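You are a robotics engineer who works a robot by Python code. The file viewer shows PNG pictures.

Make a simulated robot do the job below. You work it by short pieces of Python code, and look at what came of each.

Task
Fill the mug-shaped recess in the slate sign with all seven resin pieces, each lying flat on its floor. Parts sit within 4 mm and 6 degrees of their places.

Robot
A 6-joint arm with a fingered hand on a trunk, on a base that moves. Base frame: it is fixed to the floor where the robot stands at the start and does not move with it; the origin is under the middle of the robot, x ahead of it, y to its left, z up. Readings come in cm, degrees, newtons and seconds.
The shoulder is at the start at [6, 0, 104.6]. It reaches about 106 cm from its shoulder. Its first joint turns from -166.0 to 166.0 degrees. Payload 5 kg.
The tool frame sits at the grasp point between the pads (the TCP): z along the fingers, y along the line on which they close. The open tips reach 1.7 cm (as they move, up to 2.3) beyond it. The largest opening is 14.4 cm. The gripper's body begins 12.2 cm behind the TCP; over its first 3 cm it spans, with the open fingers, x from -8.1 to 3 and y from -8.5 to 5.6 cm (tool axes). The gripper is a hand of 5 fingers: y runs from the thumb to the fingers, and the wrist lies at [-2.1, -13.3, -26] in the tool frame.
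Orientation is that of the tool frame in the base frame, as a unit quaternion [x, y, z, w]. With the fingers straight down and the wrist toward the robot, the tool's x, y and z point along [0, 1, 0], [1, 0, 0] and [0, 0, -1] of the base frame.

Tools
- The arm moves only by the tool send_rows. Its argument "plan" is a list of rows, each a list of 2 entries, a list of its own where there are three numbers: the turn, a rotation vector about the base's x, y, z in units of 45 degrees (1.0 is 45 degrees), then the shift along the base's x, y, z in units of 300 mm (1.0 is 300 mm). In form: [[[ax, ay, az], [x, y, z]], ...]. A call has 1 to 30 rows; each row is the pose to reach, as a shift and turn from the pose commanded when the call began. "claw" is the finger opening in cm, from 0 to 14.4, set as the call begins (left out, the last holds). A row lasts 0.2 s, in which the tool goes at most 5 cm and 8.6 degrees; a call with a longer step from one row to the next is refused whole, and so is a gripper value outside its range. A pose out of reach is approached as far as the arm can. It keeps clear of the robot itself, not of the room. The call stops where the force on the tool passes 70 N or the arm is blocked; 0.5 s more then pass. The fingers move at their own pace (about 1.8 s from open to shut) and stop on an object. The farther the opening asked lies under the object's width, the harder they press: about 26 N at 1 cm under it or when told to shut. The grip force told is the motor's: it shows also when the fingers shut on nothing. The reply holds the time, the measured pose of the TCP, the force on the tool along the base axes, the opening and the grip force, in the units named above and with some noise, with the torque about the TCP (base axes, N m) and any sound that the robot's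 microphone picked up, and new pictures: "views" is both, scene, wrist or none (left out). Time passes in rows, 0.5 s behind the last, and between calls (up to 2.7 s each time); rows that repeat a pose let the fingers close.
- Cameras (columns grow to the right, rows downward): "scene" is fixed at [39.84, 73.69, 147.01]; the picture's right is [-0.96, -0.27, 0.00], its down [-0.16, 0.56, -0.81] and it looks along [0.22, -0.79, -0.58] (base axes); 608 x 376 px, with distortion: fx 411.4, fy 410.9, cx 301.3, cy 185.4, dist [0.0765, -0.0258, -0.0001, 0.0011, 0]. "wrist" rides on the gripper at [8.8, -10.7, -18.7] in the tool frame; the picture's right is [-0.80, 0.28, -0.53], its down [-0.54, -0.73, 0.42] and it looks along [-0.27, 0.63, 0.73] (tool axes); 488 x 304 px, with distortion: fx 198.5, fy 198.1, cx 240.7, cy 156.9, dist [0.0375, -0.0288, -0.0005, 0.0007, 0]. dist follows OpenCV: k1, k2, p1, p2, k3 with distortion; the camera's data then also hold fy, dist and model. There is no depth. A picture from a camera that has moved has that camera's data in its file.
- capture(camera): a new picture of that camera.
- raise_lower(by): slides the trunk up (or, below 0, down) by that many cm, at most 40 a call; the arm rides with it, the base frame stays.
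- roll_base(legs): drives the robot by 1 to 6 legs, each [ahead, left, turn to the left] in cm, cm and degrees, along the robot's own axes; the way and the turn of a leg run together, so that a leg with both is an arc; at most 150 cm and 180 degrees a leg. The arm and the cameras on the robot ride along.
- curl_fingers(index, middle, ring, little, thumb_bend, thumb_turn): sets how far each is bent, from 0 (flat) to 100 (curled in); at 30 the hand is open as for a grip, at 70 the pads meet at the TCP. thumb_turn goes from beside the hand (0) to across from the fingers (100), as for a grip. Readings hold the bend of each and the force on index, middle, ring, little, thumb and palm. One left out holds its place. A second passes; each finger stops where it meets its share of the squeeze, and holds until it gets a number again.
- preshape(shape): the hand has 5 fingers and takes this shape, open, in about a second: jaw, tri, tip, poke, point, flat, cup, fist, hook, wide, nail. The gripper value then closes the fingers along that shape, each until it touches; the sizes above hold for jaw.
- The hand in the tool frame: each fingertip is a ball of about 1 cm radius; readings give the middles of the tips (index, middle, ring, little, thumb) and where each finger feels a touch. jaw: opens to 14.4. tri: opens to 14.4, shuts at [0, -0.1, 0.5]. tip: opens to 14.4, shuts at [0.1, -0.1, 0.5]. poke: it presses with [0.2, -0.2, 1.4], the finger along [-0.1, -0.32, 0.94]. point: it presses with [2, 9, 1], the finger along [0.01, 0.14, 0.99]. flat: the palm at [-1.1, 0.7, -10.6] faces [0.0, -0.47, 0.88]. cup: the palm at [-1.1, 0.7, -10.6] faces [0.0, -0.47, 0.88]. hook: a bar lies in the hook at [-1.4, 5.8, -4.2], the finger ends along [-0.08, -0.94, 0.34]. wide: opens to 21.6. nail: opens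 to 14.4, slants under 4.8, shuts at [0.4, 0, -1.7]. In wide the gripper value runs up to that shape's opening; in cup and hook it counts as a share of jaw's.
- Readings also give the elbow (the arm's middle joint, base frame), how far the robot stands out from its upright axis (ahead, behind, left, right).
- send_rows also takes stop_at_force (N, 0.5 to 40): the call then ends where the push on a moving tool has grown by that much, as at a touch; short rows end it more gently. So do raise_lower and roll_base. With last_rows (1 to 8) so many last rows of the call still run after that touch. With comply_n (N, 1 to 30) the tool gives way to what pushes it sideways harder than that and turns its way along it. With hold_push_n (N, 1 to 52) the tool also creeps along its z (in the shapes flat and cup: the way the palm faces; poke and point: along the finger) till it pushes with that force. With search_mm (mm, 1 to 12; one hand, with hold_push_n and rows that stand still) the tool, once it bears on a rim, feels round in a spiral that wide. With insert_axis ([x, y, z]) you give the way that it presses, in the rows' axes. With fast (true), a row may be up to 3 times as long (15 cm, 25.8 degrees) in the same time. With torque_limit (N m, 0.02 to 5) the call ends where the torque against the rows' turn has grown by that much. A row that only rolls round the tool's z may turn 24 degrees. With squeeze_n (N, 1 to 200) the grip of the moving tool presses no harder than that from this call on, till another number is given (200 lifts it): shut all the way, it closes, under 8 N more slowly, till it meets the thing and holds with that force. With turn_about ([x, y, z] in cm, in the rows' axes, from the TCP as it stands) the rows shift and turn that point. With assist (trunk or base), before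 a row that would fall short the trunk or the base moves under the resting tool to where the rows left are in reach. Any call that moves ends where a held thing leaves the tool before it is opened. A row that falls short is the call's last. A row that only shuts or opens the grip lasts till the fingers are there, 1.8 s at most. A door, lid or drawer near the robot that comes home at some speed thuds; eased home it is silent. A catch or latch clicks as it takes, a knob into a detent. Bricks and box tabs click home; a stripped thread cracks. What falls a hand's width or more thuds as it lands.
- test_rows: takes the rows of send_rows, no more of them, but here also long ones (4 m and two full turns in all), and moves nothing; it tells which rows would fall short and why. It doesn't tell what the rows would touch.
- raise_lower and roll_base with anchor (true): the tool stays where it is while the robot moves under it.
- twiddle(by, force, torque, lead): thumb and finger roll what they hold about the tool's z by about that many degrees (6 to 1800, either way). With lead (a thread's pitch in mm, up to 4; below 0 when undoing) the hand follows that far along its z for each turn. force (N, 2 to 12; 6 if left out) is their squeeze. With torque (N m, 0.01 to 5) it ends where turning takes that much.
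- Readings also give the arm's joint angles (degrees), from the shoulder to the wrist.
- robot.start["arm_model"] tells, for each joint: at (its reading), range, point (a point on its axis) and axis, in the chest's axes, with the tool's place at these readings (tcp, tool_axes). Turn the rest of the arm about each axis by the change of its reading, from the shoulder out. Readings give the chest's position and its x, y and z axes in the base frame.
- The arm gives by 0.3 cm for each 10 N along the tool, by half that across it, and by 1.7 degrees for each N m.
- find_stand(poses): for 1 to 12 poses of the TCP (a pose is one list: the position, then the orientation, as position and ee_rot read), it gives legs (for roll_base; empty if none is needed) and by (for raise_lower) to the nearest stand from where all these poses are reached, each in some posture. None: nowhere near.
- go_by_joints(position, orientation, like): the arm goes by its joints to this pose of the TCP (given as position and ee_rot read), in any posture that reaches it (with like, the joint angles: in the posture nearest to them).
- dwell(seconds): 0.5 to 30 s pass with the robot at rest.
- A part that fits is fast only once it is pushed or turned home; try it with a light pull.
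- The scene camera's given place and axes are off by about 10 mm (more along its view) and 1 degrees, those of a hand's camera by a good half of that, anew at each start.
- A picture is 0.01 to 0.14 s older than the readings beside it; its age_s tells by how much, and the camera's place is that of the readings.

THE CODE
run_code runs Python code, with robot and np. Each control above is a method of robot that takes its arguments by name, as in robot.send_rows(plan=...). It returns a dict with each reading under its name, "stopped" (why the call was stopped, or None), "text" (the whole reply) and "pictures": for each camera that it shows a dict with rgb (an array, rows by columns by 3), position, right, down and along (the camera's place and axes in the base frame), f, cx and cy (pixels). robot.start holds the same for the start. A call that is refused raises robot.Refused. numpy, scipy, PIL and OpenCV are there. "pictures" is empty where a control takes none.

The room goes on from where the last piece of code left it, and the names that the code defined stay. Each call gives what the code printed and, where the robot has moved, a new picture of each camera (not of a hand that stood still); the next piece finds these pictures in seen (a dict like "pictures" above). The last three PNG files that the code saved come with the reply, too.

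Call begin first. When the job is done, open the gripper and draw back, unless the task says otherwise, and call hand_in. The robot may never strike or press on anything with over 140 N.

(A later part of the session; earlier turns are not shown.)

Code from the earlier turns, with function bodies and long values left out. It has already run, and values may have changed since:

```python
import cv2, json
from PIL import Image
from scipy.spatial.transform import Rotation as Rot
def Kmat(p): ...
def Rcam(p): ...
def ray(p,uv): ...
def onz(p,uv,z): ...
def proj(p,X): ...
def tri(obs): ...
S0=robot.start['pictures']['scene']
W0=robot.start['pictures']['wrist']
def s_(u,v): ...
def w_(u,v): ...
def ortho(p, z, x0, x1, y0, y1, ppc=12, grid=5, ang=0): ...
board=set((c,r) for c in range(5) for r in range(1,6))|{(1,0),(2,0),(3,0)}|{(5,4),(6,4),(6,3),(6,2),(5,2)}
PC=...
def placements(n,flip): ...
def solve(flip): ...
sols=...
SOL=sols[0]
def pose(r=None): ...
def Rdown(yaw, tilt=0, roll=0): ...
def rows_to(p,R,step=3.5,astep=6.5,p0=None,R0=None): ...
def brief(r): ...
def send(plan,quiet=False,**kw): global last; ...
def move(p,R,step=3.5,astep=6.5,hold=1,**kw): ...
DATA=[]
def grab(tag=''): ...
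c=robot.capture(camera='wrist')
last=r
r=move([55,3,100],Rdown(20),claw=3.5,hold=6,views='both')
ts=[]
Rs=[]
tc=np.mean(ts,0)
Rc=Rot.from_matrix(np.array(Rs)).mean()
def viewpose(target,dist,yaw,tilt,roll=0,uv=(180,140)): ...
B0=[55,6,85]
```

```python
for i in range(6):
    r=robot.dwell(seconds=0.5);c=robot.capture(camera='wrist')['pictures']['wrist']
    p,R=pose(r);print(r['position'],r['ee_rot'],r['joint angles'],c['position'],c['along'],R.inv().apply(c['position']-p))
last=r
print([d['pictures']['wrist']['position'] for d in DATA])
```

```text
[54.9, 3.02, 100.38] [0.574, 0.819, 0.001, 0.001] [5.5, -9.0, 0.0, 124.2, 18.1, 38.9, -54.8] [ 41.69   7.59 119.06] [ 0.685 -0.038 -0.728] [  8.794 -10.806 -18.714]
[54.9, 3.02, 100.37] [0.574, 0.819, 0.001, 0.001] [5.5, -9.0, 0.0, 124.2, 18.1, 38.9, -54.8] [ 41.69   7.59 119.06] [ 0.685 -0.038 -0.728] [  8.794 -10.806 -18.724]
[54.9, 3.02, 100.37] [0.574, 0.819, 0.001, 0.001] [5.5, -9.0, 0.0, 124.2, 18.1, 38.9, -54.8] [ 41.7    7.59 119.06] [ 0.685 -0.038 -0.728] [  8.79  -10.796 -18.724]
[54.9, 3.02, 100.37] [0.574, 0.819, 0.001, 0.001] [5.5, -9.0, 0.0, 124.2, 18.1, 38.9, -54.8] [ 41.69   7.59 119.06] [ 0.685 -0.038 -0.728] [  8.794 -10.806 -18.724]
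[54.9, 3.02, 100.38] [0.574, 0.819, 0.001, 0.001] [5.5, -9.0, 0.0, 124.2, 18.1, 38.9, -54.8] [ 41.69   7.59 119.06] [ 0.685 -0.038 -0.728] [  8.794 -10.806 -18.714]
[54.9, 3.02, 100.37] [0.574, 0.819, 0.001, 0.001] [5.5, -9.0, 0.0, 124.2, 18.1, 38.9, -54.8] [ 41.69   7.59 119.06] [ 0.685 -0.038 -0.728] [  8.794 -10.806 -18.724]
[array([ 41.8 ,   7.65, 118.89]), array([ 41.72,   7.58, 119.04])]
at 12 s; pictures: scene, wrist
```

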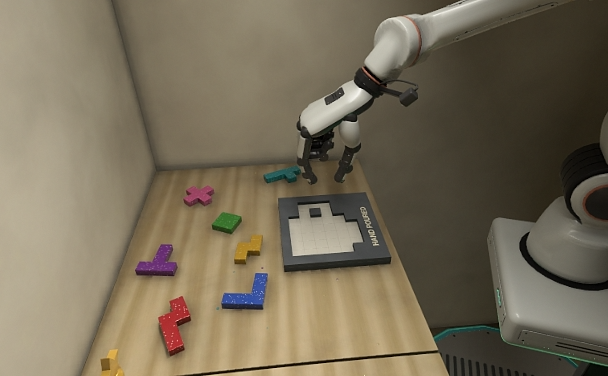

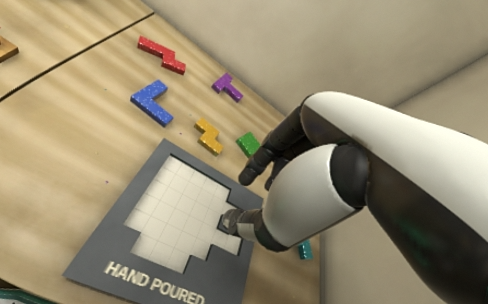

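```python
VIEWS=[robot.start['pictures']['wrist']]+[d['pictures']['wrist'] for d in DATA]
def look(p,R,**kw):
    r=move(p,R,hold=3,**kw)
    c=robot.capture(camera='wrist')['pictures']['wrist'];c['tool']=pose(r)
    VIEWS.append(c);return c
def sheet(ims,cols=2,sc=1.5,name='w.png'):
    ims=[cv2.resize(i,None,fx=sc,fy=sc,interpolation=cv2.INTER_CUBIC) for i in ims]
    while len(ims)%cols: ims.append(np.zeros_like(ims[0]))
    Image.fromarray(np.vstack([np.hstack(ims[i:i+cols]) for i in range(0,len(ims),cols)])).save(name)
n0=len(VIEWS)
for a in [(31,20,37,0),(31,60,25,0),(31,100,25,0),(31,20,15,0),(31,-20,30,0),(31,-60,30,0)]:
    p,R=viewpose(B0,*a);look(p,R)
    if last['stopped']:break
sheet([v['rgb'] for v in VIEWS[n0:]])
```

```text
t 14.3 p [56.78 -3.52 94.25] yaw 19.9 z [-0.565 -0.2   -0.801] F [0.5, 0.5, -0.7] open 3.36 gf 0.1 stop None
t 16.4 p [61.43 -1.67 93.9 ] yaw 59.9 z [-0.21  -0.37  -0.905] F [0.0, -0.5, 0.2] open 3.36 gf 0.0 stop None
t 18.5 p [64.92  4.11 94.07] yaw 100.1 z [ 0.078 -0.418 -0.905] F [-0.3, -0.1, 0.4] open 3.36 gf 0.0 stop None
t 21.8 p [53.35 -4.63 92.91] yaw 20.0 z [-0.243 -0.084 -0.966] F [0.5, -1.0, 0.4] open 3.36 gf 0.1 stop None
t 23.9 p [49.19 -1.86 94.14] yaw -20.0 z [-0.467  0.164 -0.869] F [-1.1, 0.7, 0.2] open 3.36 gf 0.0 stop None
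t 26.0 p [45.44  3.63 94.11] yaw -60.0 z [-0.25   0.435 -0.865] F [-0.4, -0.3, -0.3] open 3.36 gf 0.0 stop None
at 26 s; pictures: scene, wrist, w.png
```

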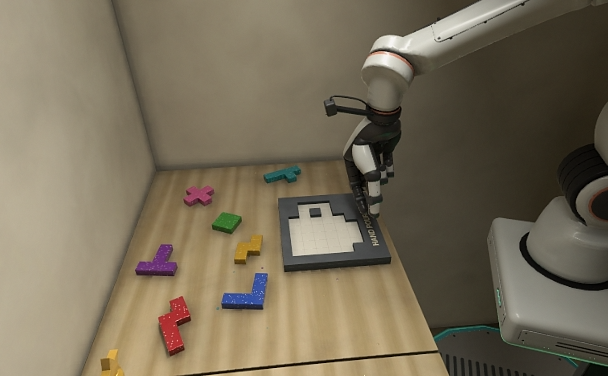

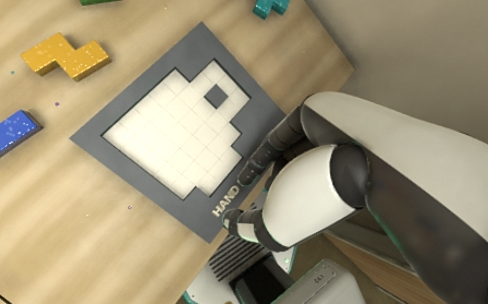

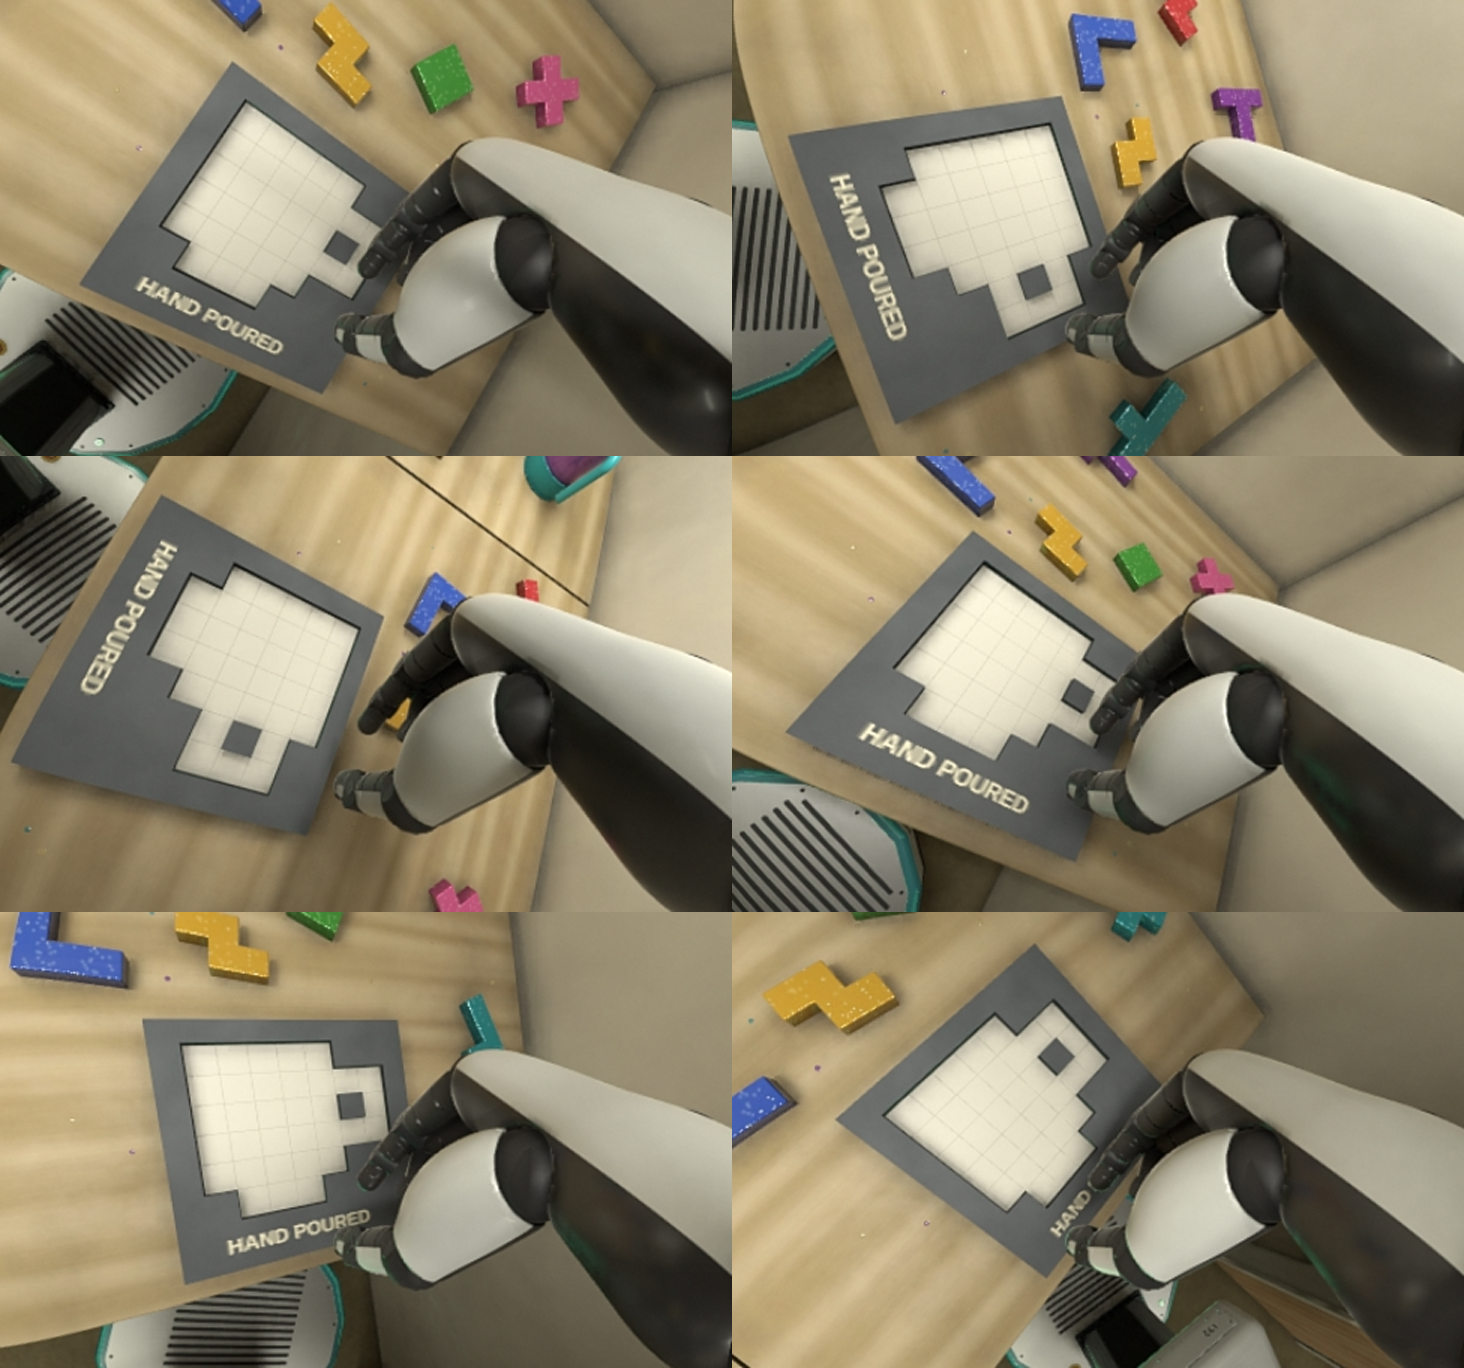

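```python
def walld(p): return (95.0-(0.933*p[0]+0.36*p[1]), (-0.366*p[0]+0.931*p[1])+48.0)
n0=len(VIEWS)
L=[([68,22,84],(30,-30,25,0)),([72,30,84],(30,10,28,0)),([80,20,84],(31,20,20,0)),([81,4,84],(31,10,22,0)),([71,-13,84],(32,-65,15,0))]
for t,a in L:
    p,R=viewpose(t,*a);cam=p+R.apply(tc);print(p,np.round(walld(p),1),cam,np.round(walld(cam),1))
for t,a in L:
    p,R=viewpose(t,*a)
    if min(walld(p))<13: print('skip');continue
    look(p,R)
    if last['stopped']:break
sheet([v['rgb'] for v in VIEWS[n0:]])
```

```text
[60.371 15.537 91.906] [33.1 40.4] [ 63.163  24.095 113.533] [27.4 47.3]
[70.723 20.218 92.072] [21.7 40.9] [ 68.477  28.766 113.767] [20.8 49.7]
[79.175  9.663 92.548] [17.7 28. ] [ 72.649  16.66  113.93 ] [21.2 36.9]
[78.689 -5.985 92.693] [23.7 13.6] [ 74.214   2.17  114.193] [25.  22.9]
[ 60.159 -12.116  93.079] [43.2 14.7] [ 65.78   -3.329 114.054] [34.8 20.8]
t 28.3 p [60.35 15.62 91.97] yaw -29.8 z [-0.365  0.213 -0.906] F [0.1, -0.1, 0.8] open 3.36 gf 0.0 stop None
t 30.4 p [70.84 20.22 92.23] yaw 10.2 z [-0.466 -0.086 -0.881] F [-0.5, -0.2, 0.2] open 3.36 gf 0.0 stop None
t 31.9 p [79.21  9.6  92.41] yaw 20.1 z [-0.319 -0.111 -0.941] F [-0.5, 0.1, -0.3] open 3.36 gf 0.0 stop None
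t 34.1 p [78.75 -5.99 92.7 ] yaw 9.8 z [-0.373 -0.066 -0.925] F [0.2, 0.0, 0.2] open 3.36 gf 0.1 stop None
t 37.2 p [ 59.86 -12.17  93.12] yaw -65.2 z [-0.104  0.231 -0.967] F [-0.1, -1.0, -0.2] open 3.36 gf 0.3 stop None
at 37 s; pictures: scene, wrist, w.png
```

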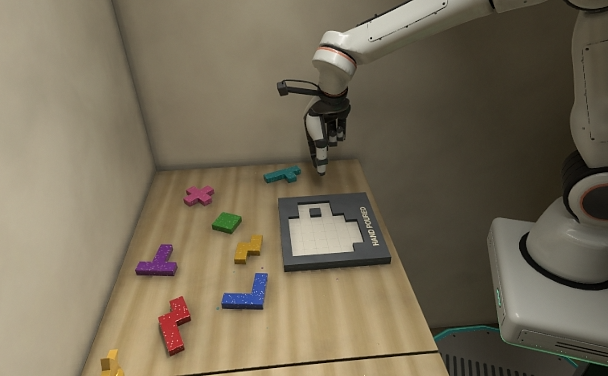

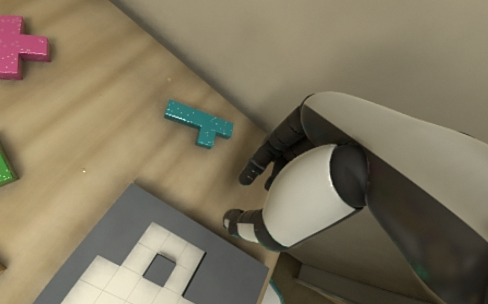

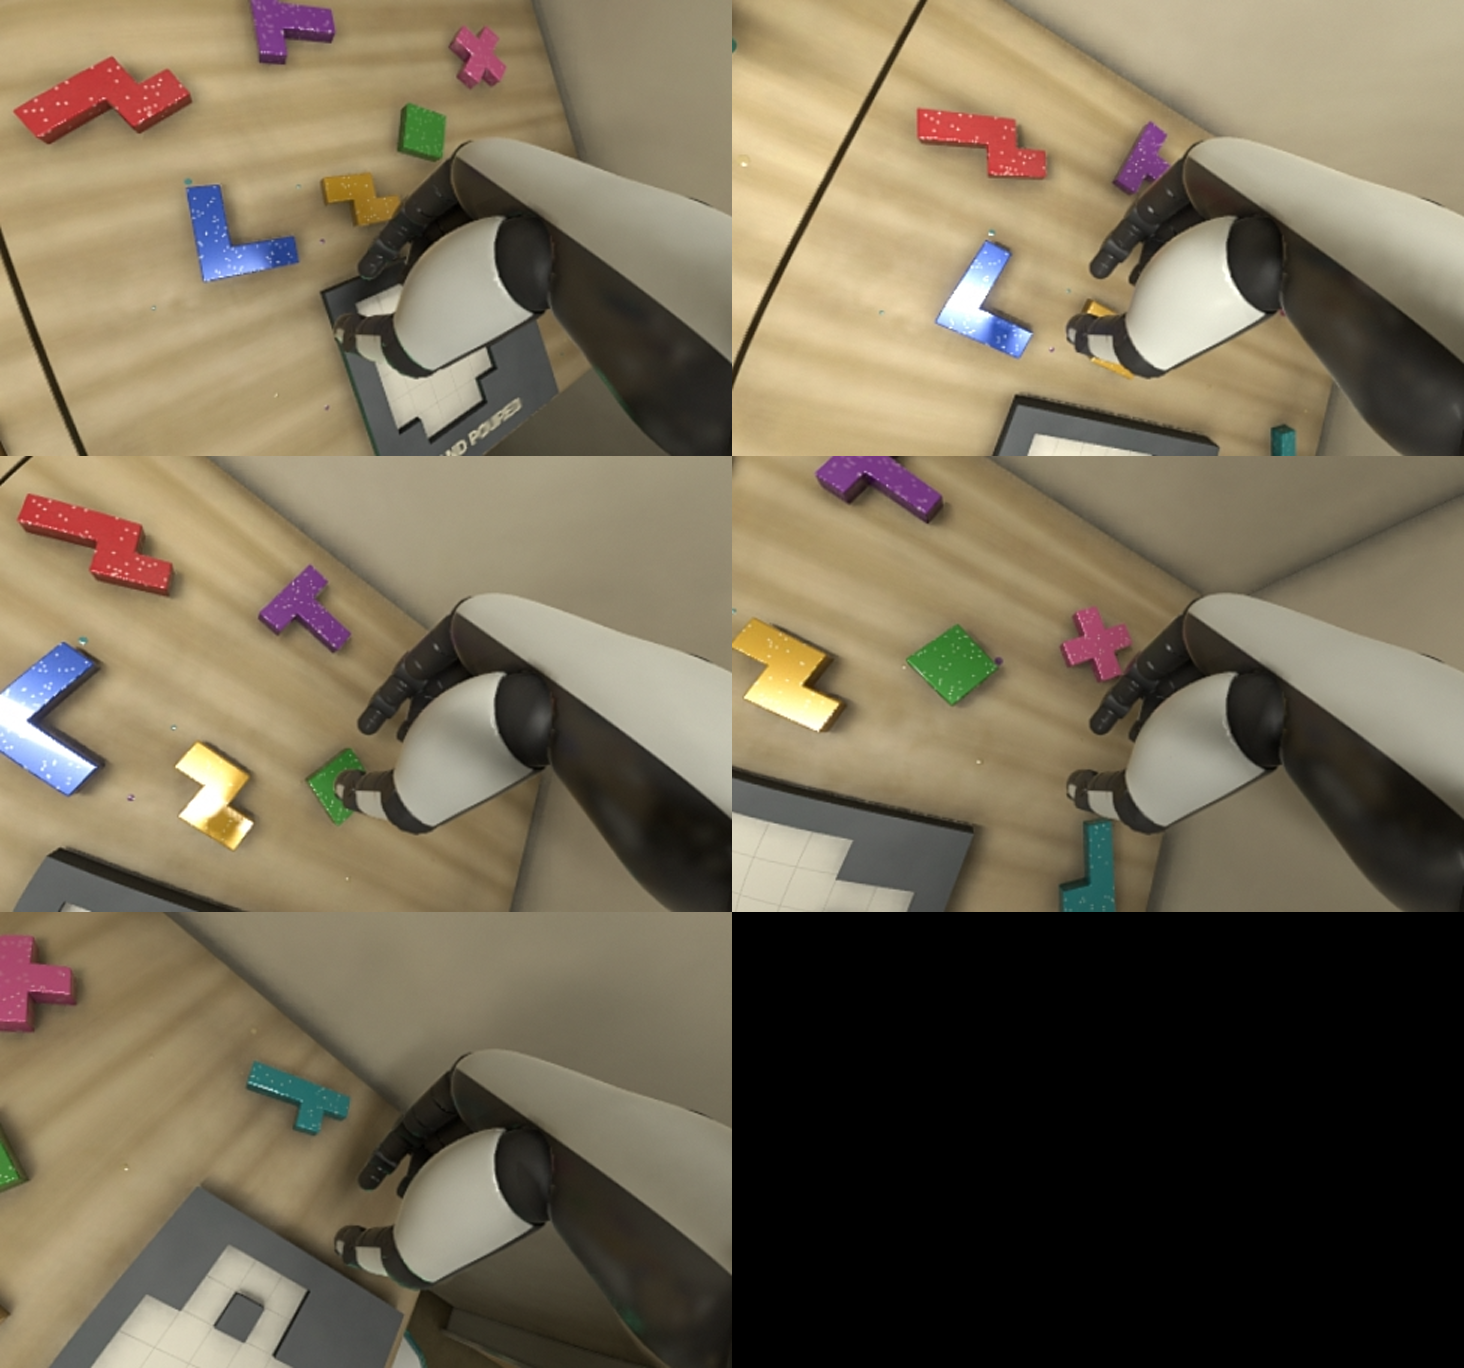

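```python
from scipy.optimize import least_squares
from scipy.ndimage import map_coordinates, gaussian_filter
def corr(p,m):
    Rm=Rcam(p);U,_,Vt=np.linalg.svd(Rm);Rm=U@Vt
    R2=Rm@Rot.from_rotvec(m[3:6],degrees=True).as_matrix()
    q=dict(p);q['position']=np.array(p['position'])+Rm@m[:3];q['right'],q['down'],q['along']=R2.T
    return q
def sh(u,v,i): return ((u-732*(i%2)+.5)/1.5-.5,(v-456*(i//2)+.5)/1.5-.5)
obs={3:{'FL':(232,62),'NL':(80,286),'NR':(323,393)},4:{'FL':(1061,96),'NL':(788,135),'NR':(897,423)},5:{'NL':(161,495),'FL':(383,616),'NR':(12,762),'FR':(307,836)},
6:{'FL':(974,532),'NL':(787,732),'NR':(1078,860)},7:{'FL':(142,1019),'FR':(397,1021),'NL':(185,1284)},8:{'FL':(836,1119),'FR':(1036,944),'NL':(1047,1277)}}
sob={'FL':s_(897,501),'FR':s_(873,233),'NR':s_(1223,210),'NL':s_(1324,466)}
def corners(b):
    x,y,z,th,w,h=b;u=np.array([np.sin(np.radians(th)),-np.cos(np.radians(th)),0]);v=np.array([np.cos(np.radians(th)),np.sin(np.radians(th)),0]);o=np.array([x,y,z])
    return {'NL':o,'NR':o+w*u,'FL':o+h*v,'FR':o+w*u+h*v}
def res(x):
    C=corners(x[12:]);r=[]
    for i,o in obs.items():
        q=corr(VIEWS[i],x[:6])
        for k,uv in o.items(): r+=list(proj(q,C[k])[0]-sh(*uv,i-3))
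    q=corr(S0,x[6:12])
    for k,uv in sob.items(): r+=list(proj(q,C[k])[0]-uv)
    return np.r_[r,x[:6]/.6*.4,x[6:12]/1*.4]
f=least_squares(res,np.r_[np.zeros(12),40,10,86,21,23,22]);print(f.x,np.std(f.fun));print(f.fun.round(1))
mw=f.x[:6];ms=f.x[6:12];bb=f.x[12:]
def b2w(uvz,o,th):
    uvz=np.array(uvz,float).reshape(-1,3);t=np.radians(th)
    return np.c_[o[0]+uvz[:,0]*np.sin(t)+uvz[:,1]*np.cos(t),o[1]-uvz[:,0]*np.cos(t)+uvz[:,1]*np.sin(t),uvz[:,2]]
def orthob(p,z,o,th,u0,u1,v0,v1,ppc=25):
    H=int((v1-v0)*ppc);W=int((u1-u0)*ppc);r,c=np.mgrid[0:H,0:W]
    X=b2w(np.c_[u0+(c.ravel()+.5)/ppc,v1-(r.ravel()+.5)/ppc,np.full(H*W,z)],o,th)
    uv=proj(p,X).astype(np.float32)
    cc=(X-np.array(p['position']))@Rcam(p)
    uv[(cc[:,2]<1)|(np.hypot(cc[:,0],cc[:,1])>1.65*cc[:,2])]=-10
    return cv2.remap(p['rgb'],uv[:,0].reshape(H,W),uv[:,1].reshape(H,W),cv2.INTER_CUBIC)
sheet([orthob(corr(VIEWS[i],mw),bb[2],bb[:2],bb[3],0,24,0,24,20) for i in range(3,9)],3,1)
```

```text
[-0.57   0.598 -0.39   0.126  0.924  0.163  0.032 -0.287 -0.501  1.126 -0.419  0.669 39.402  9.508 87.376 21.113 23.109 22.004] 0.5802818551543932
[ 0.5  0.2  0.1 -1.2 -0.1  0.1 -0.3  0.8  0.4  1.3  0.1  1.1  0.5 -0.3  0.4 -0.1 -0.6  0.  -0.2 -1.  -0.9 -1.5 -0.4 -0.9 -1.  -0.2  0.9  0.4  0.8 -0.1  1.3
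  0.6 -0.4  0.8 -1.  -0.3 -0.2  0.2 -0.1 -0.1  0.1  0.  -0.2 -0.2  0.2  0.2 -0.4  0.4 -0.3  0.1  0.6  0.1  0.  -0.1 -0.2  0.5 -0.2  0.3]
at 37 s; pictures: w.png
```

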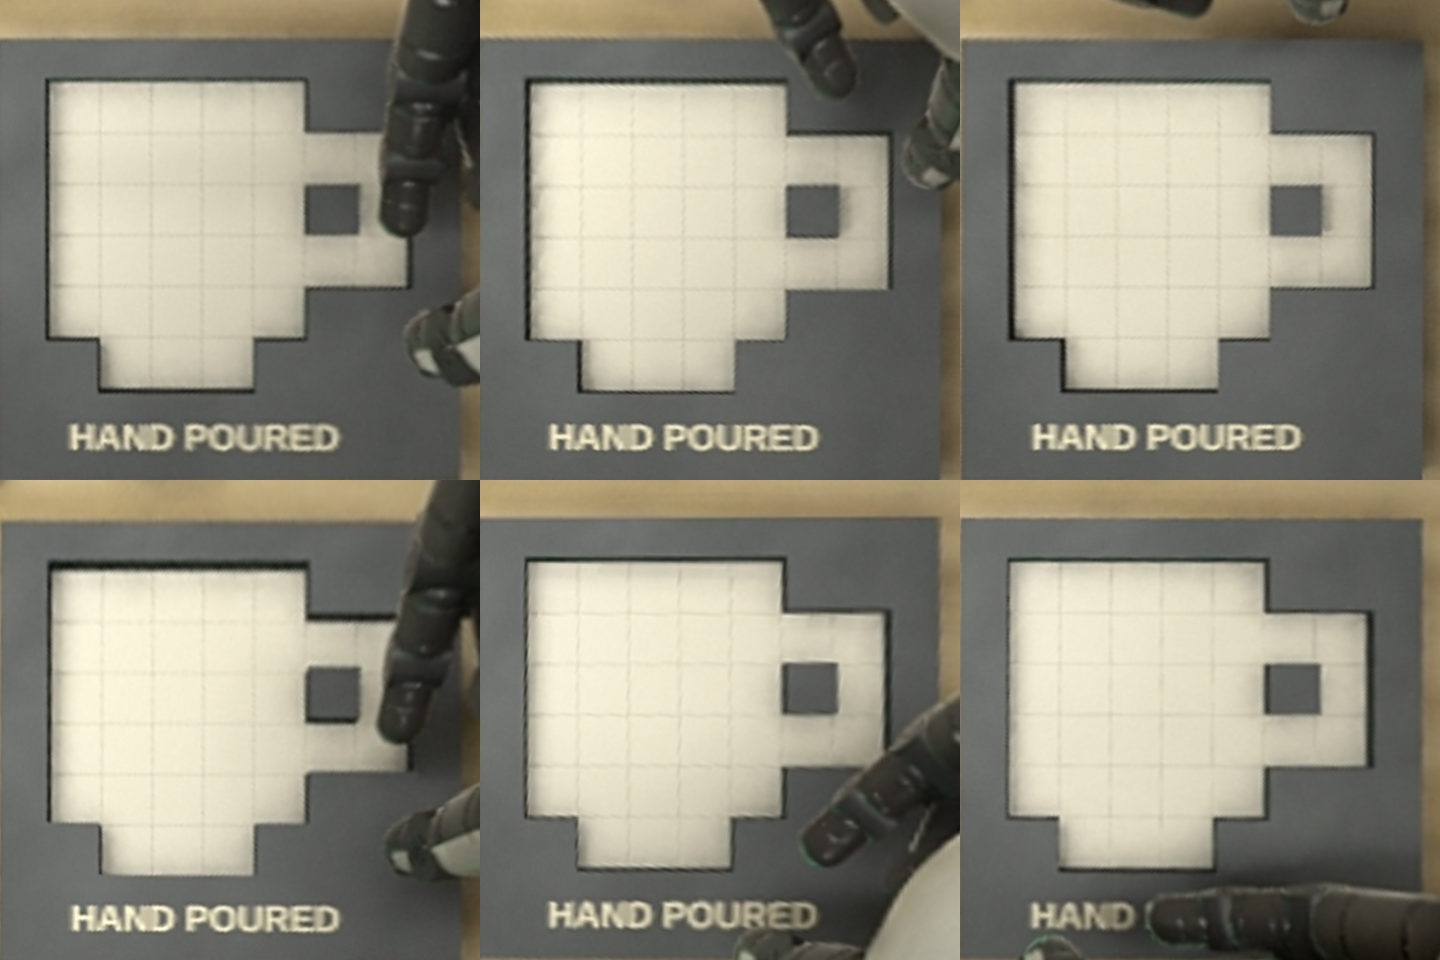

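```python
HM=np.zeros((304,488),np.uint8)
cv2.fillPoly(HM,[np.array([(214,205),(232,165),(298,92),(320,86),(488,130),(488,304),(405,304),(368,218),(280,260),(214,236)])],1)
def edges_of(cells):
    E=[]
    for (x,y) in cells:
        for n in [(1,0),(-1,0),(0,1),(0,-1)]:
            if (x+n[0],y+n[1]) not in cells: E.append((np.array([x+.5+n[0]*.5,y+.5+n[1]*.5]),np.array(n,float)))
    return E
BE=edges_of(board)
GL=[(np.array([x+.5+n[0]*.5,y+.5+n[1]*.5]),np.array(n,float)) for (x,y) in board for n in [(1,0),(0,1)] if (x+n[0],y+n[1]) in board]
names=['ox','oy','th','a','zf','zt','g','u0','u1','v0','v1','bw','bs','bo']
o0=b2w([2.45,4.5,0],bb[:2],bb[3])[0]
bp=np.array([o0[0],o0[1],bb[3],2.58,bb[2]-.6,bb[2],0.05,-2.45,20.65,-4.5,17.5,0,0,0])
def feat_pts(bp,kind,c,n,cam):
    # returns 3 world pts: centre, centre+tangent, centre+normal
    ox,oy,th,a,zf,zt,g,u0,u1,v0,v1=bp[:11]
    if kind=='grid': q=c*a;z=zf
    elif kind=='recf': q=c*a+n*g;z=zf
    elif kind=='rect': q=c*a+n*g;z=zt
    elif kind=='out':
        q=np.array([(u0 if n[0]<0 else u1) if n[0] else c[0]*a,(v0 if n[1]<0 else v1) if n[1] else c[1]*a]);z=zt
    t=np.array([-n[1],n[0]])
    return b2w([[*q,z],[*(q+t*.8),z],[*(q-t*.8),z],[*(q+n*.3),z]],(ox,oy),th)
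def measure(img,P,kind,mask,rng=3.0):
    c,a,b,nn=P
    t=(a-b);L=np.linalg.norm(t);t/=L;n=np.array([-t[1],t[0]])
    if n@(nn-c)<0:n=-n
    s=np.arange(-rng-1.5,rng+1.51,.25);w=np.linspace(-.5,.5,max(5,int(L*1.5)))*L
    xy=c[None,None]+s[:,None,None]*n+w[None,:,None]*t
    H,W=img.shape
    if xy[...,0].min()<1 or xy[...,1].min()<1 or xy[...,0].max()>W-2 or xy[...,1].max()>H-2:return None
    if mask is not None and mask[xy[...,1].round().astype(int),xy[...,0].round().astype(int)].any():return None
    pr=map_coordinates(img,[xy[...,1],xy[...,0]],order=3,prefilter=False).mean(1)
    if kind=='grid':
        sc=np.zeros_like(pr);sc[6:-6]=(pr[:-12]+pr[12:])/2-pr[6:-6];thr=2
    else:
        sc=np.gradient(pr)*4*(1 if kind=='out' else -1);thr=12;sc[:6]=0;sc[-6:]=0
    i=np.argmax(sc)
    if sc[i]<thr or i<=6 or i>=len(s)-7:return None
    d=.5*(sc[i-1]-sc[i+1])/(sc[i-1]-2*sc[i]+sc[i+1])
    return c+n*(s[i]+d*.25),n
from scipy.ndimage import spline_filter
def board_obs(pic,q,bp,mask,rng=3,kinds=('grid','rec','out')):
    img=spline_filter(pic['rgb'][...,0].astype(float)*.5+pic['rgb'][...,1]*.5);out=[]
    t=np.radians(bp[2]);U=np.array([np.sin(t),-np.cos(t)]);V=np.array([np.cos(t),np.sin(t)])
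    F=[]
    if 'grid' in kinds: F+=[('grid',c,n) for c,n in GL]
    if 'rec' in kinds:
      for c,n in BE:
        X=feat_pts(bp,'rect',c,n,q)[0];vis=(q['position'][:2]-X[:2])@(n[0]*U+n[1]*V)<0
        F.append(('recf' if vis else 'rect',c,n))
    if 'out' in kinds:
      for n in [(1,0),(-1,0),(0,1),(0,-1)]:
        n=np.array(n,float)
        for k in (np.arange(-1,6.5) if n[0] else np.arange(-.4,7.5)):
            c=np.array([k,k]);X=feat_pts(bp,'out',c,n,q)[0]
            if (q['position'][:2]-X[:2])@(n[0]*U+n[1]*V)<-1:F.append(('out',c,n))
    for kind,c,n in F:
        m=measure(img,proj(q,feat_pts(bp,kind,c,n,q)),kind,mask,rng)
        if m is not None: out.append((kind,c,n,m[0],m[1]))
    return out
def board_res(q,bp,O,bias):
    X=np.array([feat_pts(bp,k,c,n,q)[0] for k,c,n,_,_ in O]);uv=proj(q,X)
    r=((uv-np.array([o[3] for o in O]))*np.array([o[4] for o in O])).sum(1)
    return r+np.array([0 if o[0]=='grid' else (bp[13] if o[0]=='out' else bias) for o in O])
idx=[1,2,3,4,5,6,7,8]
for it in range(3):
    OB={i:board_obs(VIEWS[i],corr(VIEWS[i],mw),bp,HM,3 if it==0 else 2) for i in idx}
    OS=board_obs(S0,corr(S0,ms),bp,None,3 if it==0 else 2)
    def res(x):
        return np.concatenate([board_res(corr(VIEWS[i],x[:6]),x[12:],OB[i],x[23]) for i in idx]+[board_res(corr(S0,x[6:12]),x[12:],OS,x[24]),x[:6]/.6*.3,x[6:12]*.3,x[23:26]*2])
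    f=least_squares(res,np.r_[mw,ms,bp],loss='soft_l1',f_scale=.3);mw,ms,bp=f.x[:6],f.x[6:12],f.x[12:]
    print(mw,ms,dict(zip(names,bp.round(3))),np.std(f.fun),len(f.fun))
for i in idx:
    r=board_res(corr(VIEWS[i],mw),bp,OB[i],bp[11]);print(i,len(r),np.std(r).round(2),np.median(abs(r)).round(2))
```

```text
[-0.466  0.522  0.03  -0.051  0.578  0.265] [-0.561 -0.413  0.146  0.863 -0.011  0.757] {'ox': np.float64(44.39), 'oy': np.float64(8.932), 'th': np.float64(20.843), 'a': np.float64(2.605), 'zf': np.float64(86.321), 'zt': np.float64(87.091), 'g': np.float64(-0.001), 'u0': np.float64(-2.393), 'u1': np.float64(20.661), 'v0': np.float64(-4.406), 'v1': np.float64(17.617), 'bw': np.float64(0.06), 'bs': np.float64(0.036), 'bo': np.float64(0.053)} 0.33416837300793495 816
[-0.457  0.528  0.033 -0.037  0.562  0.26 ] [-0.55  -0.423  0.122  0.857 -0.021  0.725] {'ox': np.float64(44.39), 'oy': np.float64(8.932), 'th': np.float64(20.852), 'a': np.float64(2.606), 'zf': np.float64(86.319), 'zt': np.float64(87.091), 'g': np.float64(-0.002), 'u0': np.float64(-2.39), 'u1': np.float64(20.662), 'v0': np.float64(-4.406), 'v1': np.float64(17.616), 'bw': np.float64(0.067), 'bs': np.float64(0.042), 'bo': np.float64(0.062)} 0.32601482626339606 822
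[-0.457  0.528  0.033 -0.037  0.562  0.26 ] [-0.549 -0.423  0.122  0.856 -0.021  0.726] {'ox': np.float64(44.39), 'oy': np.float64(8.932), 'th': np.float64(20.852), 'a': np.float64(2.606), 'zf': np.float64(86.319), 'zt': np.float64(87.091), 'g': np.float64(-0.002), 'u0': np.float64(-2.39), 'u1': np.float64(20.662), 'v0': np.float64(-4.406), 'v1': np.float64(17.616), 'bw': np.float64(0.067), 'bs': np.float64(0.042), 'bo': np.float64(0.062)} 0.326013812220754 822
1 73 0.28 0.18
2 76 0.24 0.19
3 92 0.27 0.22
4 94 0.48 0.41
5 100 0.17 0.14
6 84 0.39 0.25
7 97 0.45 0.42
8 101 0.27 0.23
at 37 s; pictures: none, as the robot has not moved
```

```python
A=2.6
def outline(cells):
    # polygon vertices ccw in cell units (cell centres at ints)
    E={}
    for x,y in cells:
        if (x,y-1) not in cells:E[(x-.5,y-.5)]=(x+.5,y-.5)
        if (x+1,y) not in cells:E[(x+.5,y-.5)]=(x+.5,y+.5)
        if (x,y+1) not in cells:E[(x+.5,y+.5)]=(x-.5,y+.5)
        if (x-1,y) not in cells:E[(x-.5,y+.5)]=(x-.5,y-.5)
    s=min(E);P=[s];c=E[s]
    while c!=s:P.append(c);c=E[c]
    P=np.array(P);k=[i for i in range(len(P)) if abs((P[i]-P[i-1])@(P[(i+1)%len(P)]-P[i]))<.5]
    return P[k]
CEN={n:np.mean(PC[n],0) for n in PC}
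def poly(n,ins):
    P=(outline(set(PC[n]))-CEN[n])*A;Q=[]
    for i in range(len(P)):
        d1=P[i]-P[i-1];d1/=np.linalg.norm(d1);d2=P[(i+1)%len(P)]-P[i];d2/=np.linalg.norm(d2)
        Q.append(P[i]+ins*(np.array([-d1[1],d1[0]])+np.array([-d2[1],d2[0]])))
    return np.array(Q)
# piece pose: [x,y,ztop,yaw,rx,ry] about the centroid of the top face
def pR(ps): return Rot.from_rotvec([ps[4],ps[5],0],degrees=True)*Rot.from_euler('z',ps[3],degrees=True)
def pw(ps,L): return pR(ps).apply(np.array(L,float))+np.array(ps[:3])
def draw(im,q,n,ps,ins,h,sc,off=(0,0),col=(255,255,255),bottom=True):
    P=poly(n,ins)
    for z,c in ([(-h,(0,255,255))] if bottom else [])+[(0,col)]:
        uv=(proj(q,pw(ps,np.c_[P,np.full(len(P),z)]))-off+.5)*sc-.5
        cv2.polylines(im,[np.round(uv*16).astype(np.int32)],True,c,1,cv2.LINE_AA,4)
def crop(pic,q,X,half=40,sc=5):
    c=proj(q,X)[0].round().astype(int);off=c-half
    M=np.array([[sc,0,(-off[0]+.5)*sc-.5],[0,sc,(-off[1]+.5)*sc-.5]])
    return cv2.warpAffine(pic['rgb'],M,(2*half*sc,2*half*sc),flags=cv2.INTER_CUBIC),off
qs=corr(S0,ms)
sheet([ortho(corr(VIEWS[i],mw),86.4,55,95,-22,45,11,5) for i in (9,11,12,13)]+[ortho(qs,86.4,55,95,-22,45,11,5)],2,1)
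```

```text
at 37 s; pictures: w.png
```

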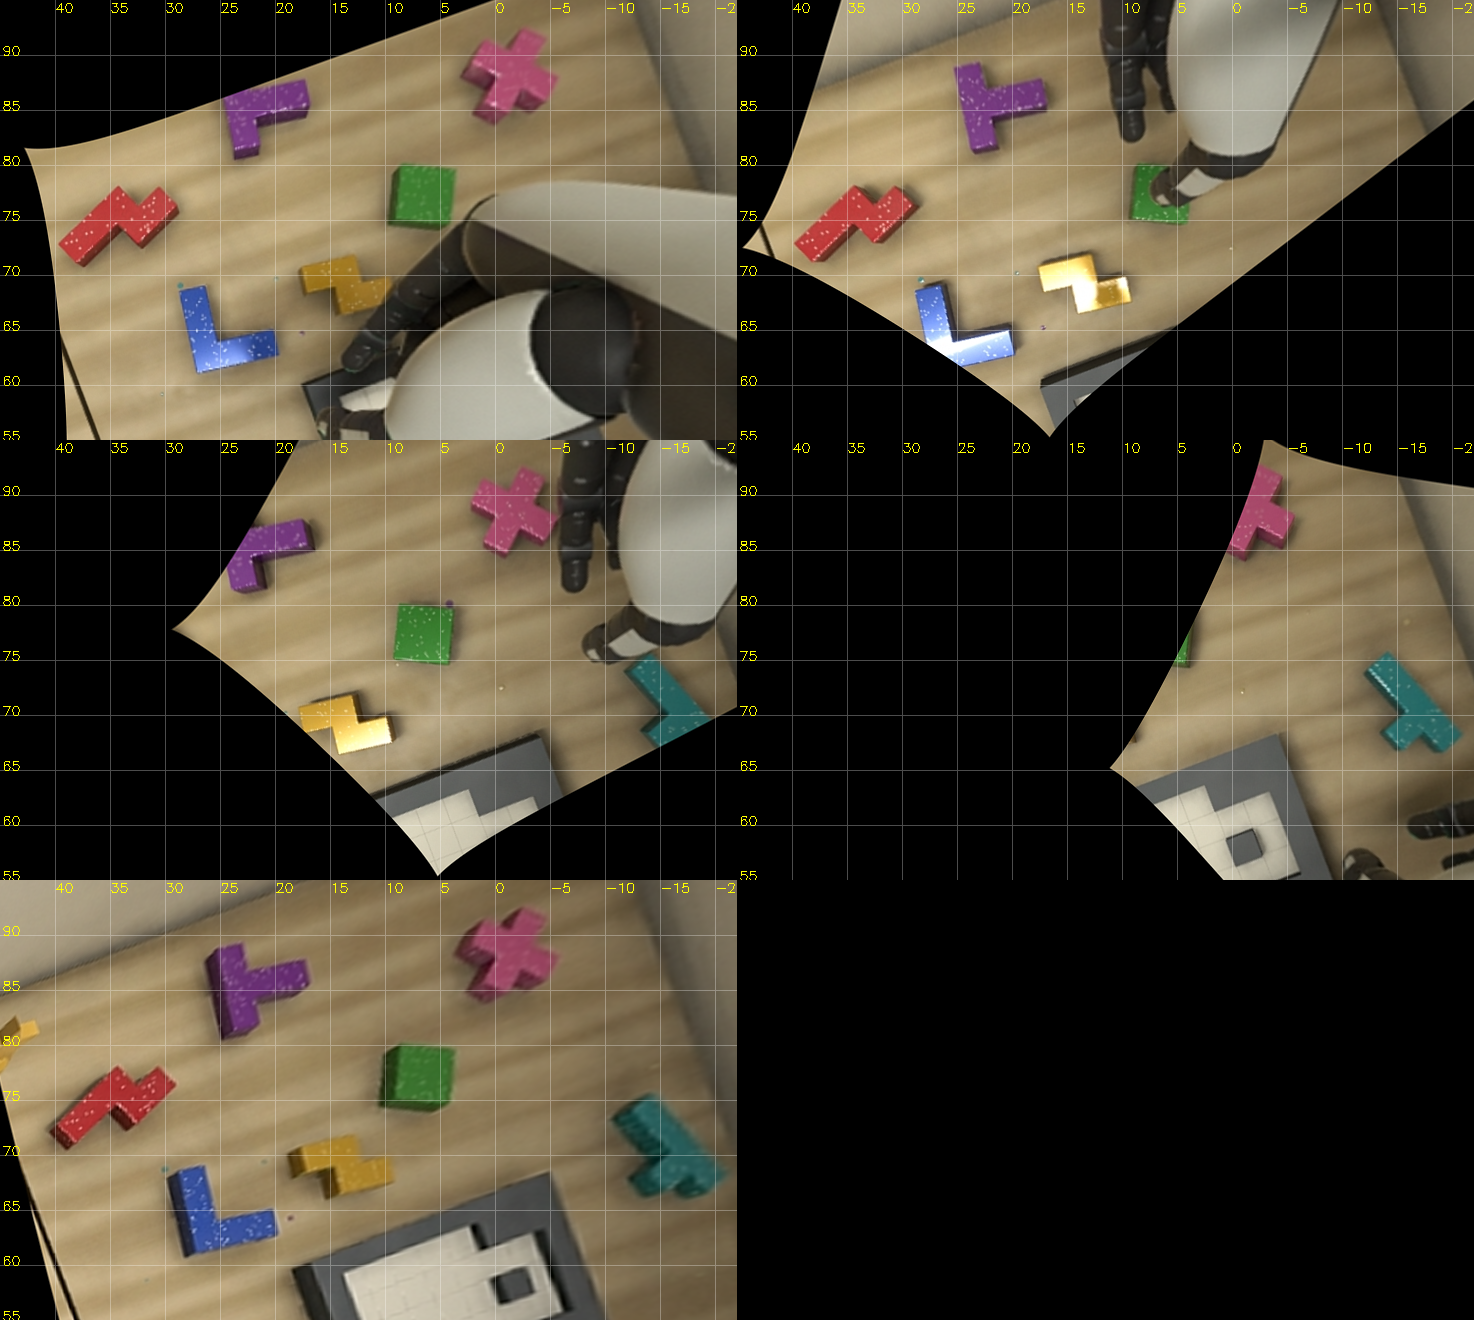

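```python
PS={'N':[75,34,86.4,-47,0,0],'V':[64.3,25,86.4,-79,0,0],'T':[85.7,22.2,86.4,10,0,0],'S':[69.3,13.6,86.4,-79,0,0],'O':[77.4,6.6,86.4,-3,0,0],'X':[88.5,-1.6,86.4,-25,0,0],'Y':[70.3,-16.2,86.4,-140,0,0]}
HUE={'N':0,'V':112,'T':143,'S':21,'O':55,'X':168,'Y':88}
def prism_mask(q,n,ps,ins,h,shape,sc=3):
    P=poly(n,ins);m=np.zeros((shape[0]*sc,shape[1]*sc),np.uint8)
    t=(proj(q,pw(ps,np.c_[P,np.zeros(len(P))]))+.5)*sc-.5;b=(proj(q,pw(ps,np.c_[P,np.full(len(P),-h)]))+.5)*sc-.5
    f=lambda a:np.round(np.array(a)*8).astype(np.int32)
    cv2.fillPoly(m,[f(t)],1,8,3)
    for i in range(len(P)):cv2.fillPoly(m,[f([t[i-1],t[i],b[i],b[i-1]])],1,8,3)
    return m
def piece_obs(pic,q,n,ps,ins,h,mask=None,rng=2.5,seg=.8,others=(),huetol=14):
    cc=(np.array(ps[:3])-q['position'])@Rcam(q)
    if cc[2]<1 or np.hypot(cc[0],cc[1])>1.6*cc[2]:return []
    rgb=pic['rgb'].astype(float);H,W=rgb.shape[:2]
    pm=prism_mask(q,n,ps,ins,h,(H,W));P=poly(n,0);Pi=poly(n,ins);out=[]
    om=np.zeros_like(pm)
    for on,ops in others: om|=prism_mask(q,on,ops,ins,h,(H,W))
    camL=pR(ps).inv().apply(q['position']-np.array(ps[:3]))
    s=np.arange(-rng-1.5,rng+1.51,.25)
    for i in range(len(P)):
        a,b=P[i-1],P[i];L=np.linalg.norm(b-a);t=(b-a)/L;nn=np.array([t[1],-t[0]])
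        k=max(1,int((L-.8)/seg))
        for j in range(k):
            c=a+t*(.4+(L-.8)*(j+.5)/k);bot=(camL[:2]-c)@nn>0;z=-h if bot else 0
            ci=c-nn*ins
            U=proj(q,pw(ps,[[*ci,z],[*(ci+t*seg/2),z],[*(ci-t*seg/2),z],[*(ci+nn*.3),z]]))
            tt=U[1]-U[2];Lp=np.linalg.norm(tt);tt/=Lp;m=np.array([-tt[1],tt[0]])
            if m@(U[3]-U[0])<0:m=-m
            xy=U[0][None,None]+s[:,None,None]*m+np.linspace(-.5,.5,5)[None,:,None]*Lp*tt
            if xy[...,0].min()<1 or xy[...,1].min()<1 or xy[...,0].max()>W-2 or xy[...,1].max()>H-2:continue
            if mask is not None and mask[xy[...,1].round().astype(int),xy[...,0].round().astype(int)].any():continue
            o=np.round((xy[s>1.0]+.5)*3-.5).astype(int)
            if pm[o[...,1],o[...,0]].any() or om[o[...,1],o[...,0]].any():continue
            pr=np.stack([map_coordinates(rgb[...,ch],[xy[...,1],xy[...,0]],order=1).mean(1) for ch in range(3)],1)
            cin=pr[:6].mean(0);co=pr[-6:].mean(0);d=cin-co
            hsv=cv2.cvtColor(np.clip(cin,0,255).astype(np.uint8)[None,None],cv2.COLOR_RGB2HSV)[0,0].astype(int)
            if abs((hsv[0]-HUE[n]+90)%180-90)>huetol or hsv[1]<(150 if n=='S' else 70) or hsv[2]<25 or np.linalg.norm(d)<25:continue
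            d=d-.75*d.mean()
            g=-np.gradient(gaussian_filter(pr@d,1.5));g[:5]=-1e9;g[-5:]=-1e9;ii=np.argmax(g)
            if ii<=5 or ii>=len(s)-6:continue
            dd=.5*(g[ii-1]-g[ii+1])/(g[ii-1]-2*g[ii]+g[ii+1])
            out.append((c,nn,bot,U[0]+m*(s[ii]+dd*.25),m))
    return out
def piece_res(q,ps,ins,h,O,bias=0):
    if not O:return np.zeros(0)
    L=np.array([[*(c-nn*ins),-h if bot else 0] for c,nn,bot,_,_ in O])
    return ((proj(q,pw(ps,L))-np.array([o[3] for o in O]))*np.array([o[4] for o in O])).sum(1)+bias
ins,hh,zt,bias=.08,1.3,86.4,0
cams=[(VIEWS[i],corr(VIEWS[i],mw),HM) for i in range(1,len(VIEWS))]+[(S0,qs,None)]
NS=list(PS)
for it in range(4):
    OO={(n,j):piece_obs(p,q,n,PS[n],ins,hh,m,[4,3,2,2][it]) for n in NS for j,(p,q,m) in enumerate(cams)}
    def res(x):
        return np.concatenate([piece_res(cams[j][1],[x[4+3*k],x[5+3*k],x[2],x[6+3*k],0,0],x[0],x[1],OO[n,j],x[3]) for k,n in enumerate(NS) for j in range(len(cams))]+[[x[3]*5]])
    f=least_squares(res,np.r_[ins,hh,zt,bias,np.concatenate([[PS[n][0],PS[n][1],PS[n][3]] for n in NS])],loss='soft_l1',f_scale=.4)
    x=f.x;ins,hh,zt,bias=x[:4]
    for k,n in enumerate(NS):PS[n]=[x[4+3*k],x[5+3*k],zt,x[6+3*k],0,0]
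    print(x[:4],np.std(f.fun),len(f.fun))
for n in NS:print(n,np.round(PS[n],2))
ims=[]
for n,j in [('N',8),('V',8),('T',10),('S',7),('O',11),('X',11),('Y',12),('V',13)]:
    p,q,_=cams[j];im,off=crop(p,q,PS[n][:3],45,4);draw(im,q,n,PS[n],ins,hh,4,off);ims.append(im)
sheet(ims,4,1)
```

```text
[ 0.128  1.474 86.51   0.011] 1.0884164437393837 1042
[ 0.123  1.543 86.517 -0.059] 0.7024953817310211 1062
[ 0.122  1.526 86.516 -0.015] 0.5241103492659395 1023
[ 0.122  1.526 86.517 -0.015] 0.5193617206334661 1028
N [ 74.91  34.4   86.52 -45.93   0.     0.  ]
V [ 64.39  25.08  86.52 -77.73   0.     0.  ]
T [85.63 21.84 86.52 11.78  0.    0.  ]
S [ 69.14  13.45  86.52 -77.29   0.     0.  ]
O [77.35  6.44 86.52 -6.09  0.    0.  ]
X [ 88.67  -1.77  86.52 -26.78   0.     0.  ]
Y [  70.57  -16.44   86.52 -137.47    0.      0.  ]
at 37 s; pictures: w.png
```

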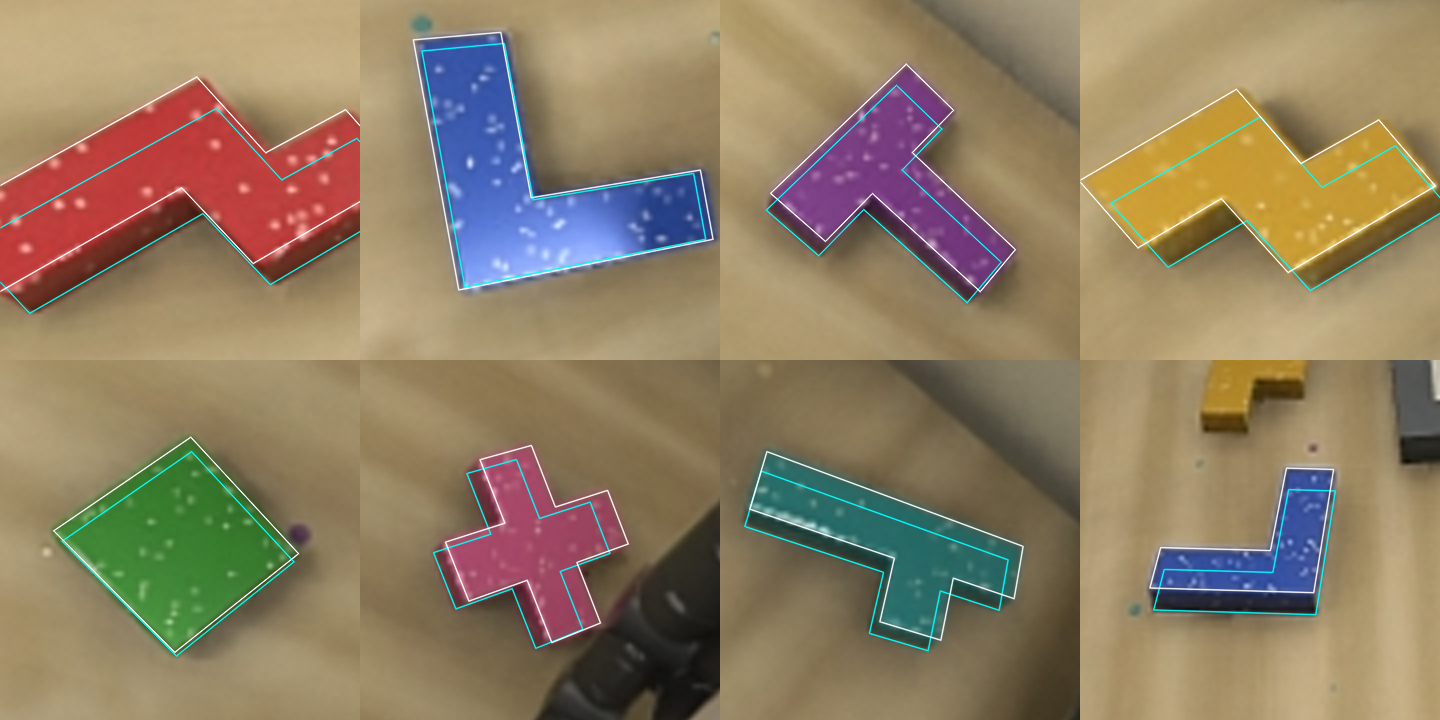

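```python
ZT=85.0
c1=onz(qs,s_(386,124),ZT)[0];c2=onz(qs,s_(1190,77),ZT)[0];c3=onz(qs,s_(85,940),ZT)[0];print(c1,c2,c3)
print(onz(corr(W0,mw),[w_(1058,375),w_(1008,1090),w_(320,0)],ZT))
print(onz(corr(VIEWS[12],mw),[sh(1220,598,3),sh(975,458,3),sh(1150,908,3)],ZT))
print(onz(corr(VIEWS[13],mw),[sh(165,914,4),sh(400,1113,4)],ZT))
BO=bp[:2].copy();BTH=bp[2];ZF=bp[4];ZS=bp[5];HH=1.5;INS=.12
def tob(p):
    t=np.radians(BTH);d=np.array(p)[...,:2]-BO
    return np.stack([d@np.array([np.sin(t),-np.cos(t)]),d@np.array([np.cos(t),np.sin(t)])],-1)
print(tob(np.array([c1,c2,c3])))
for n in NS:print(n,tob(PS[n]))
TG={}
for n,(s,(fl,k)) in SOL.items():
    c=(np.mean(list(s),0)+.5)*bp[3];TG[n]=[*b2w([*c,ZF+HH],BO,BTH)[0],BTH-90+90*k,0,0];print(n,np.round(TG[n],2))
```

```text
[106.189 -10.632  85.   ] [ 52.432 -30.882  85.   ] [84.738 45.969 85.   ]
[[105.206 -10.977  85.   ]
 [ 52.582 -30.859  85.   ]
 [ 89.972  34.305  85.   ]]
[[107.56  -10.568  85.   ]
 [ 94.1    19.409  85.   ]
 [ 71.521 -24.306  85.   ]]
[[ 92.771 -15.732  85.   ]
 [ 63.497 -26.784  85.   ]]
[[ 40.28   50.787]
 [ 40.069  -6.657]
 [-20.249  50.889]]
N [-12.936  37.586]
V [-7.969 24.436]
T [ 2.618 43.129]
S [ 4.586 24.742]
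O [14.064 29.914]
X [25.761 37.569]
Y [33.029 15.439]
V [ 59.36  -1.82  87.82 110.85   0.     0.  ]
X [ 54.65   0.29  87.82 -69.15   0.     0.  ]
T [ 59.57   4.95  87.82 -69.15   0.     0.  ]
O [ 49.61   2.55  87.82 -69.15   0.     0.  ]
S [ 57.96   9.92  87.82 -69.15   0.     0.  ]
N [51.27  6.25 87.82 20.85  0.    0.  ]
Y [52.59 10.1  87.82 20.85  0.    0.  ]
at 37 s; pictures: none, as the robot has not moved
```

```python
r=move([62,0,100],Rdown(-40));r=move([62,5,100],Rdown(0))
def yaw_of(R): M=R.as_matrix();return np.degrees(np.arctan2(M[1,1],M[0,1]))
def testpath(wps):
    p0,R0=pose();rows=[]
    for p,y in wps: rows.append([list(map(float,(Rdown(y)*R0.inv()).as_rotvec(degrees=True)/45)),list(map(float,(np.array(p)-p0)/30))])
    t=robot.test_rows(plan=rows)['text'];return '\n'.join(l for l in t.split('\n') if not l.startswith('fingertips'))
def pp(n,y0,y1):
    a=np.array([*PS[n][:2],86.5]);b=np.array([*TG[n][:2],88]);up=np.array([0,0,7])
    w=[(a+up,y0),(a,y0),(a+up,y0)]+[((a+(b-a)*k/4)+up,y0+(y1-y0)*k/4) for k in range(1,5)]+[(b,y1)]
    print(n,y0,y1,testpath(w))
pp('O',-6,21);pp('O',-6,-69);pp('O',84,111);pp('N',44,111);pp('X',18,66);pp('X',18,-24);pp('T',12,-69);pp('V',-78,111);pp('V',102,-69);pp('S',13,21);pp('Y',-47.5,111)
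```

```text
t 39.4 p [62.06  0.11 99.98] yaw -40.0 z [-0.006  0.004 -1.   ] F [-0.1, -0.2, -0.6] open 3.36 gf 0.1 stop None
t 41.2 p [62.13  5.   99.97] yaw 0.1 z [ 0.004 -0.007 -1.   ] F [0.4, -0.4, 0.3] open 3.36 gf 0.0 stop None
O -6 21 every row is in reach
O -6 -69 every row is in reach
O 84 111 every row is in reach
N 44 111 every row is in reach
X 18 66 every row is in reach
X 18 -24 every row is in reach
T 12 -69 every row is in reach
V -78 111 every row is in reach
V 102 -69 every row is in reach
S 13 21 every row is in reach
Y -47.5 111 every row is in reach
at 41 s; pictures: scene, wrist
```

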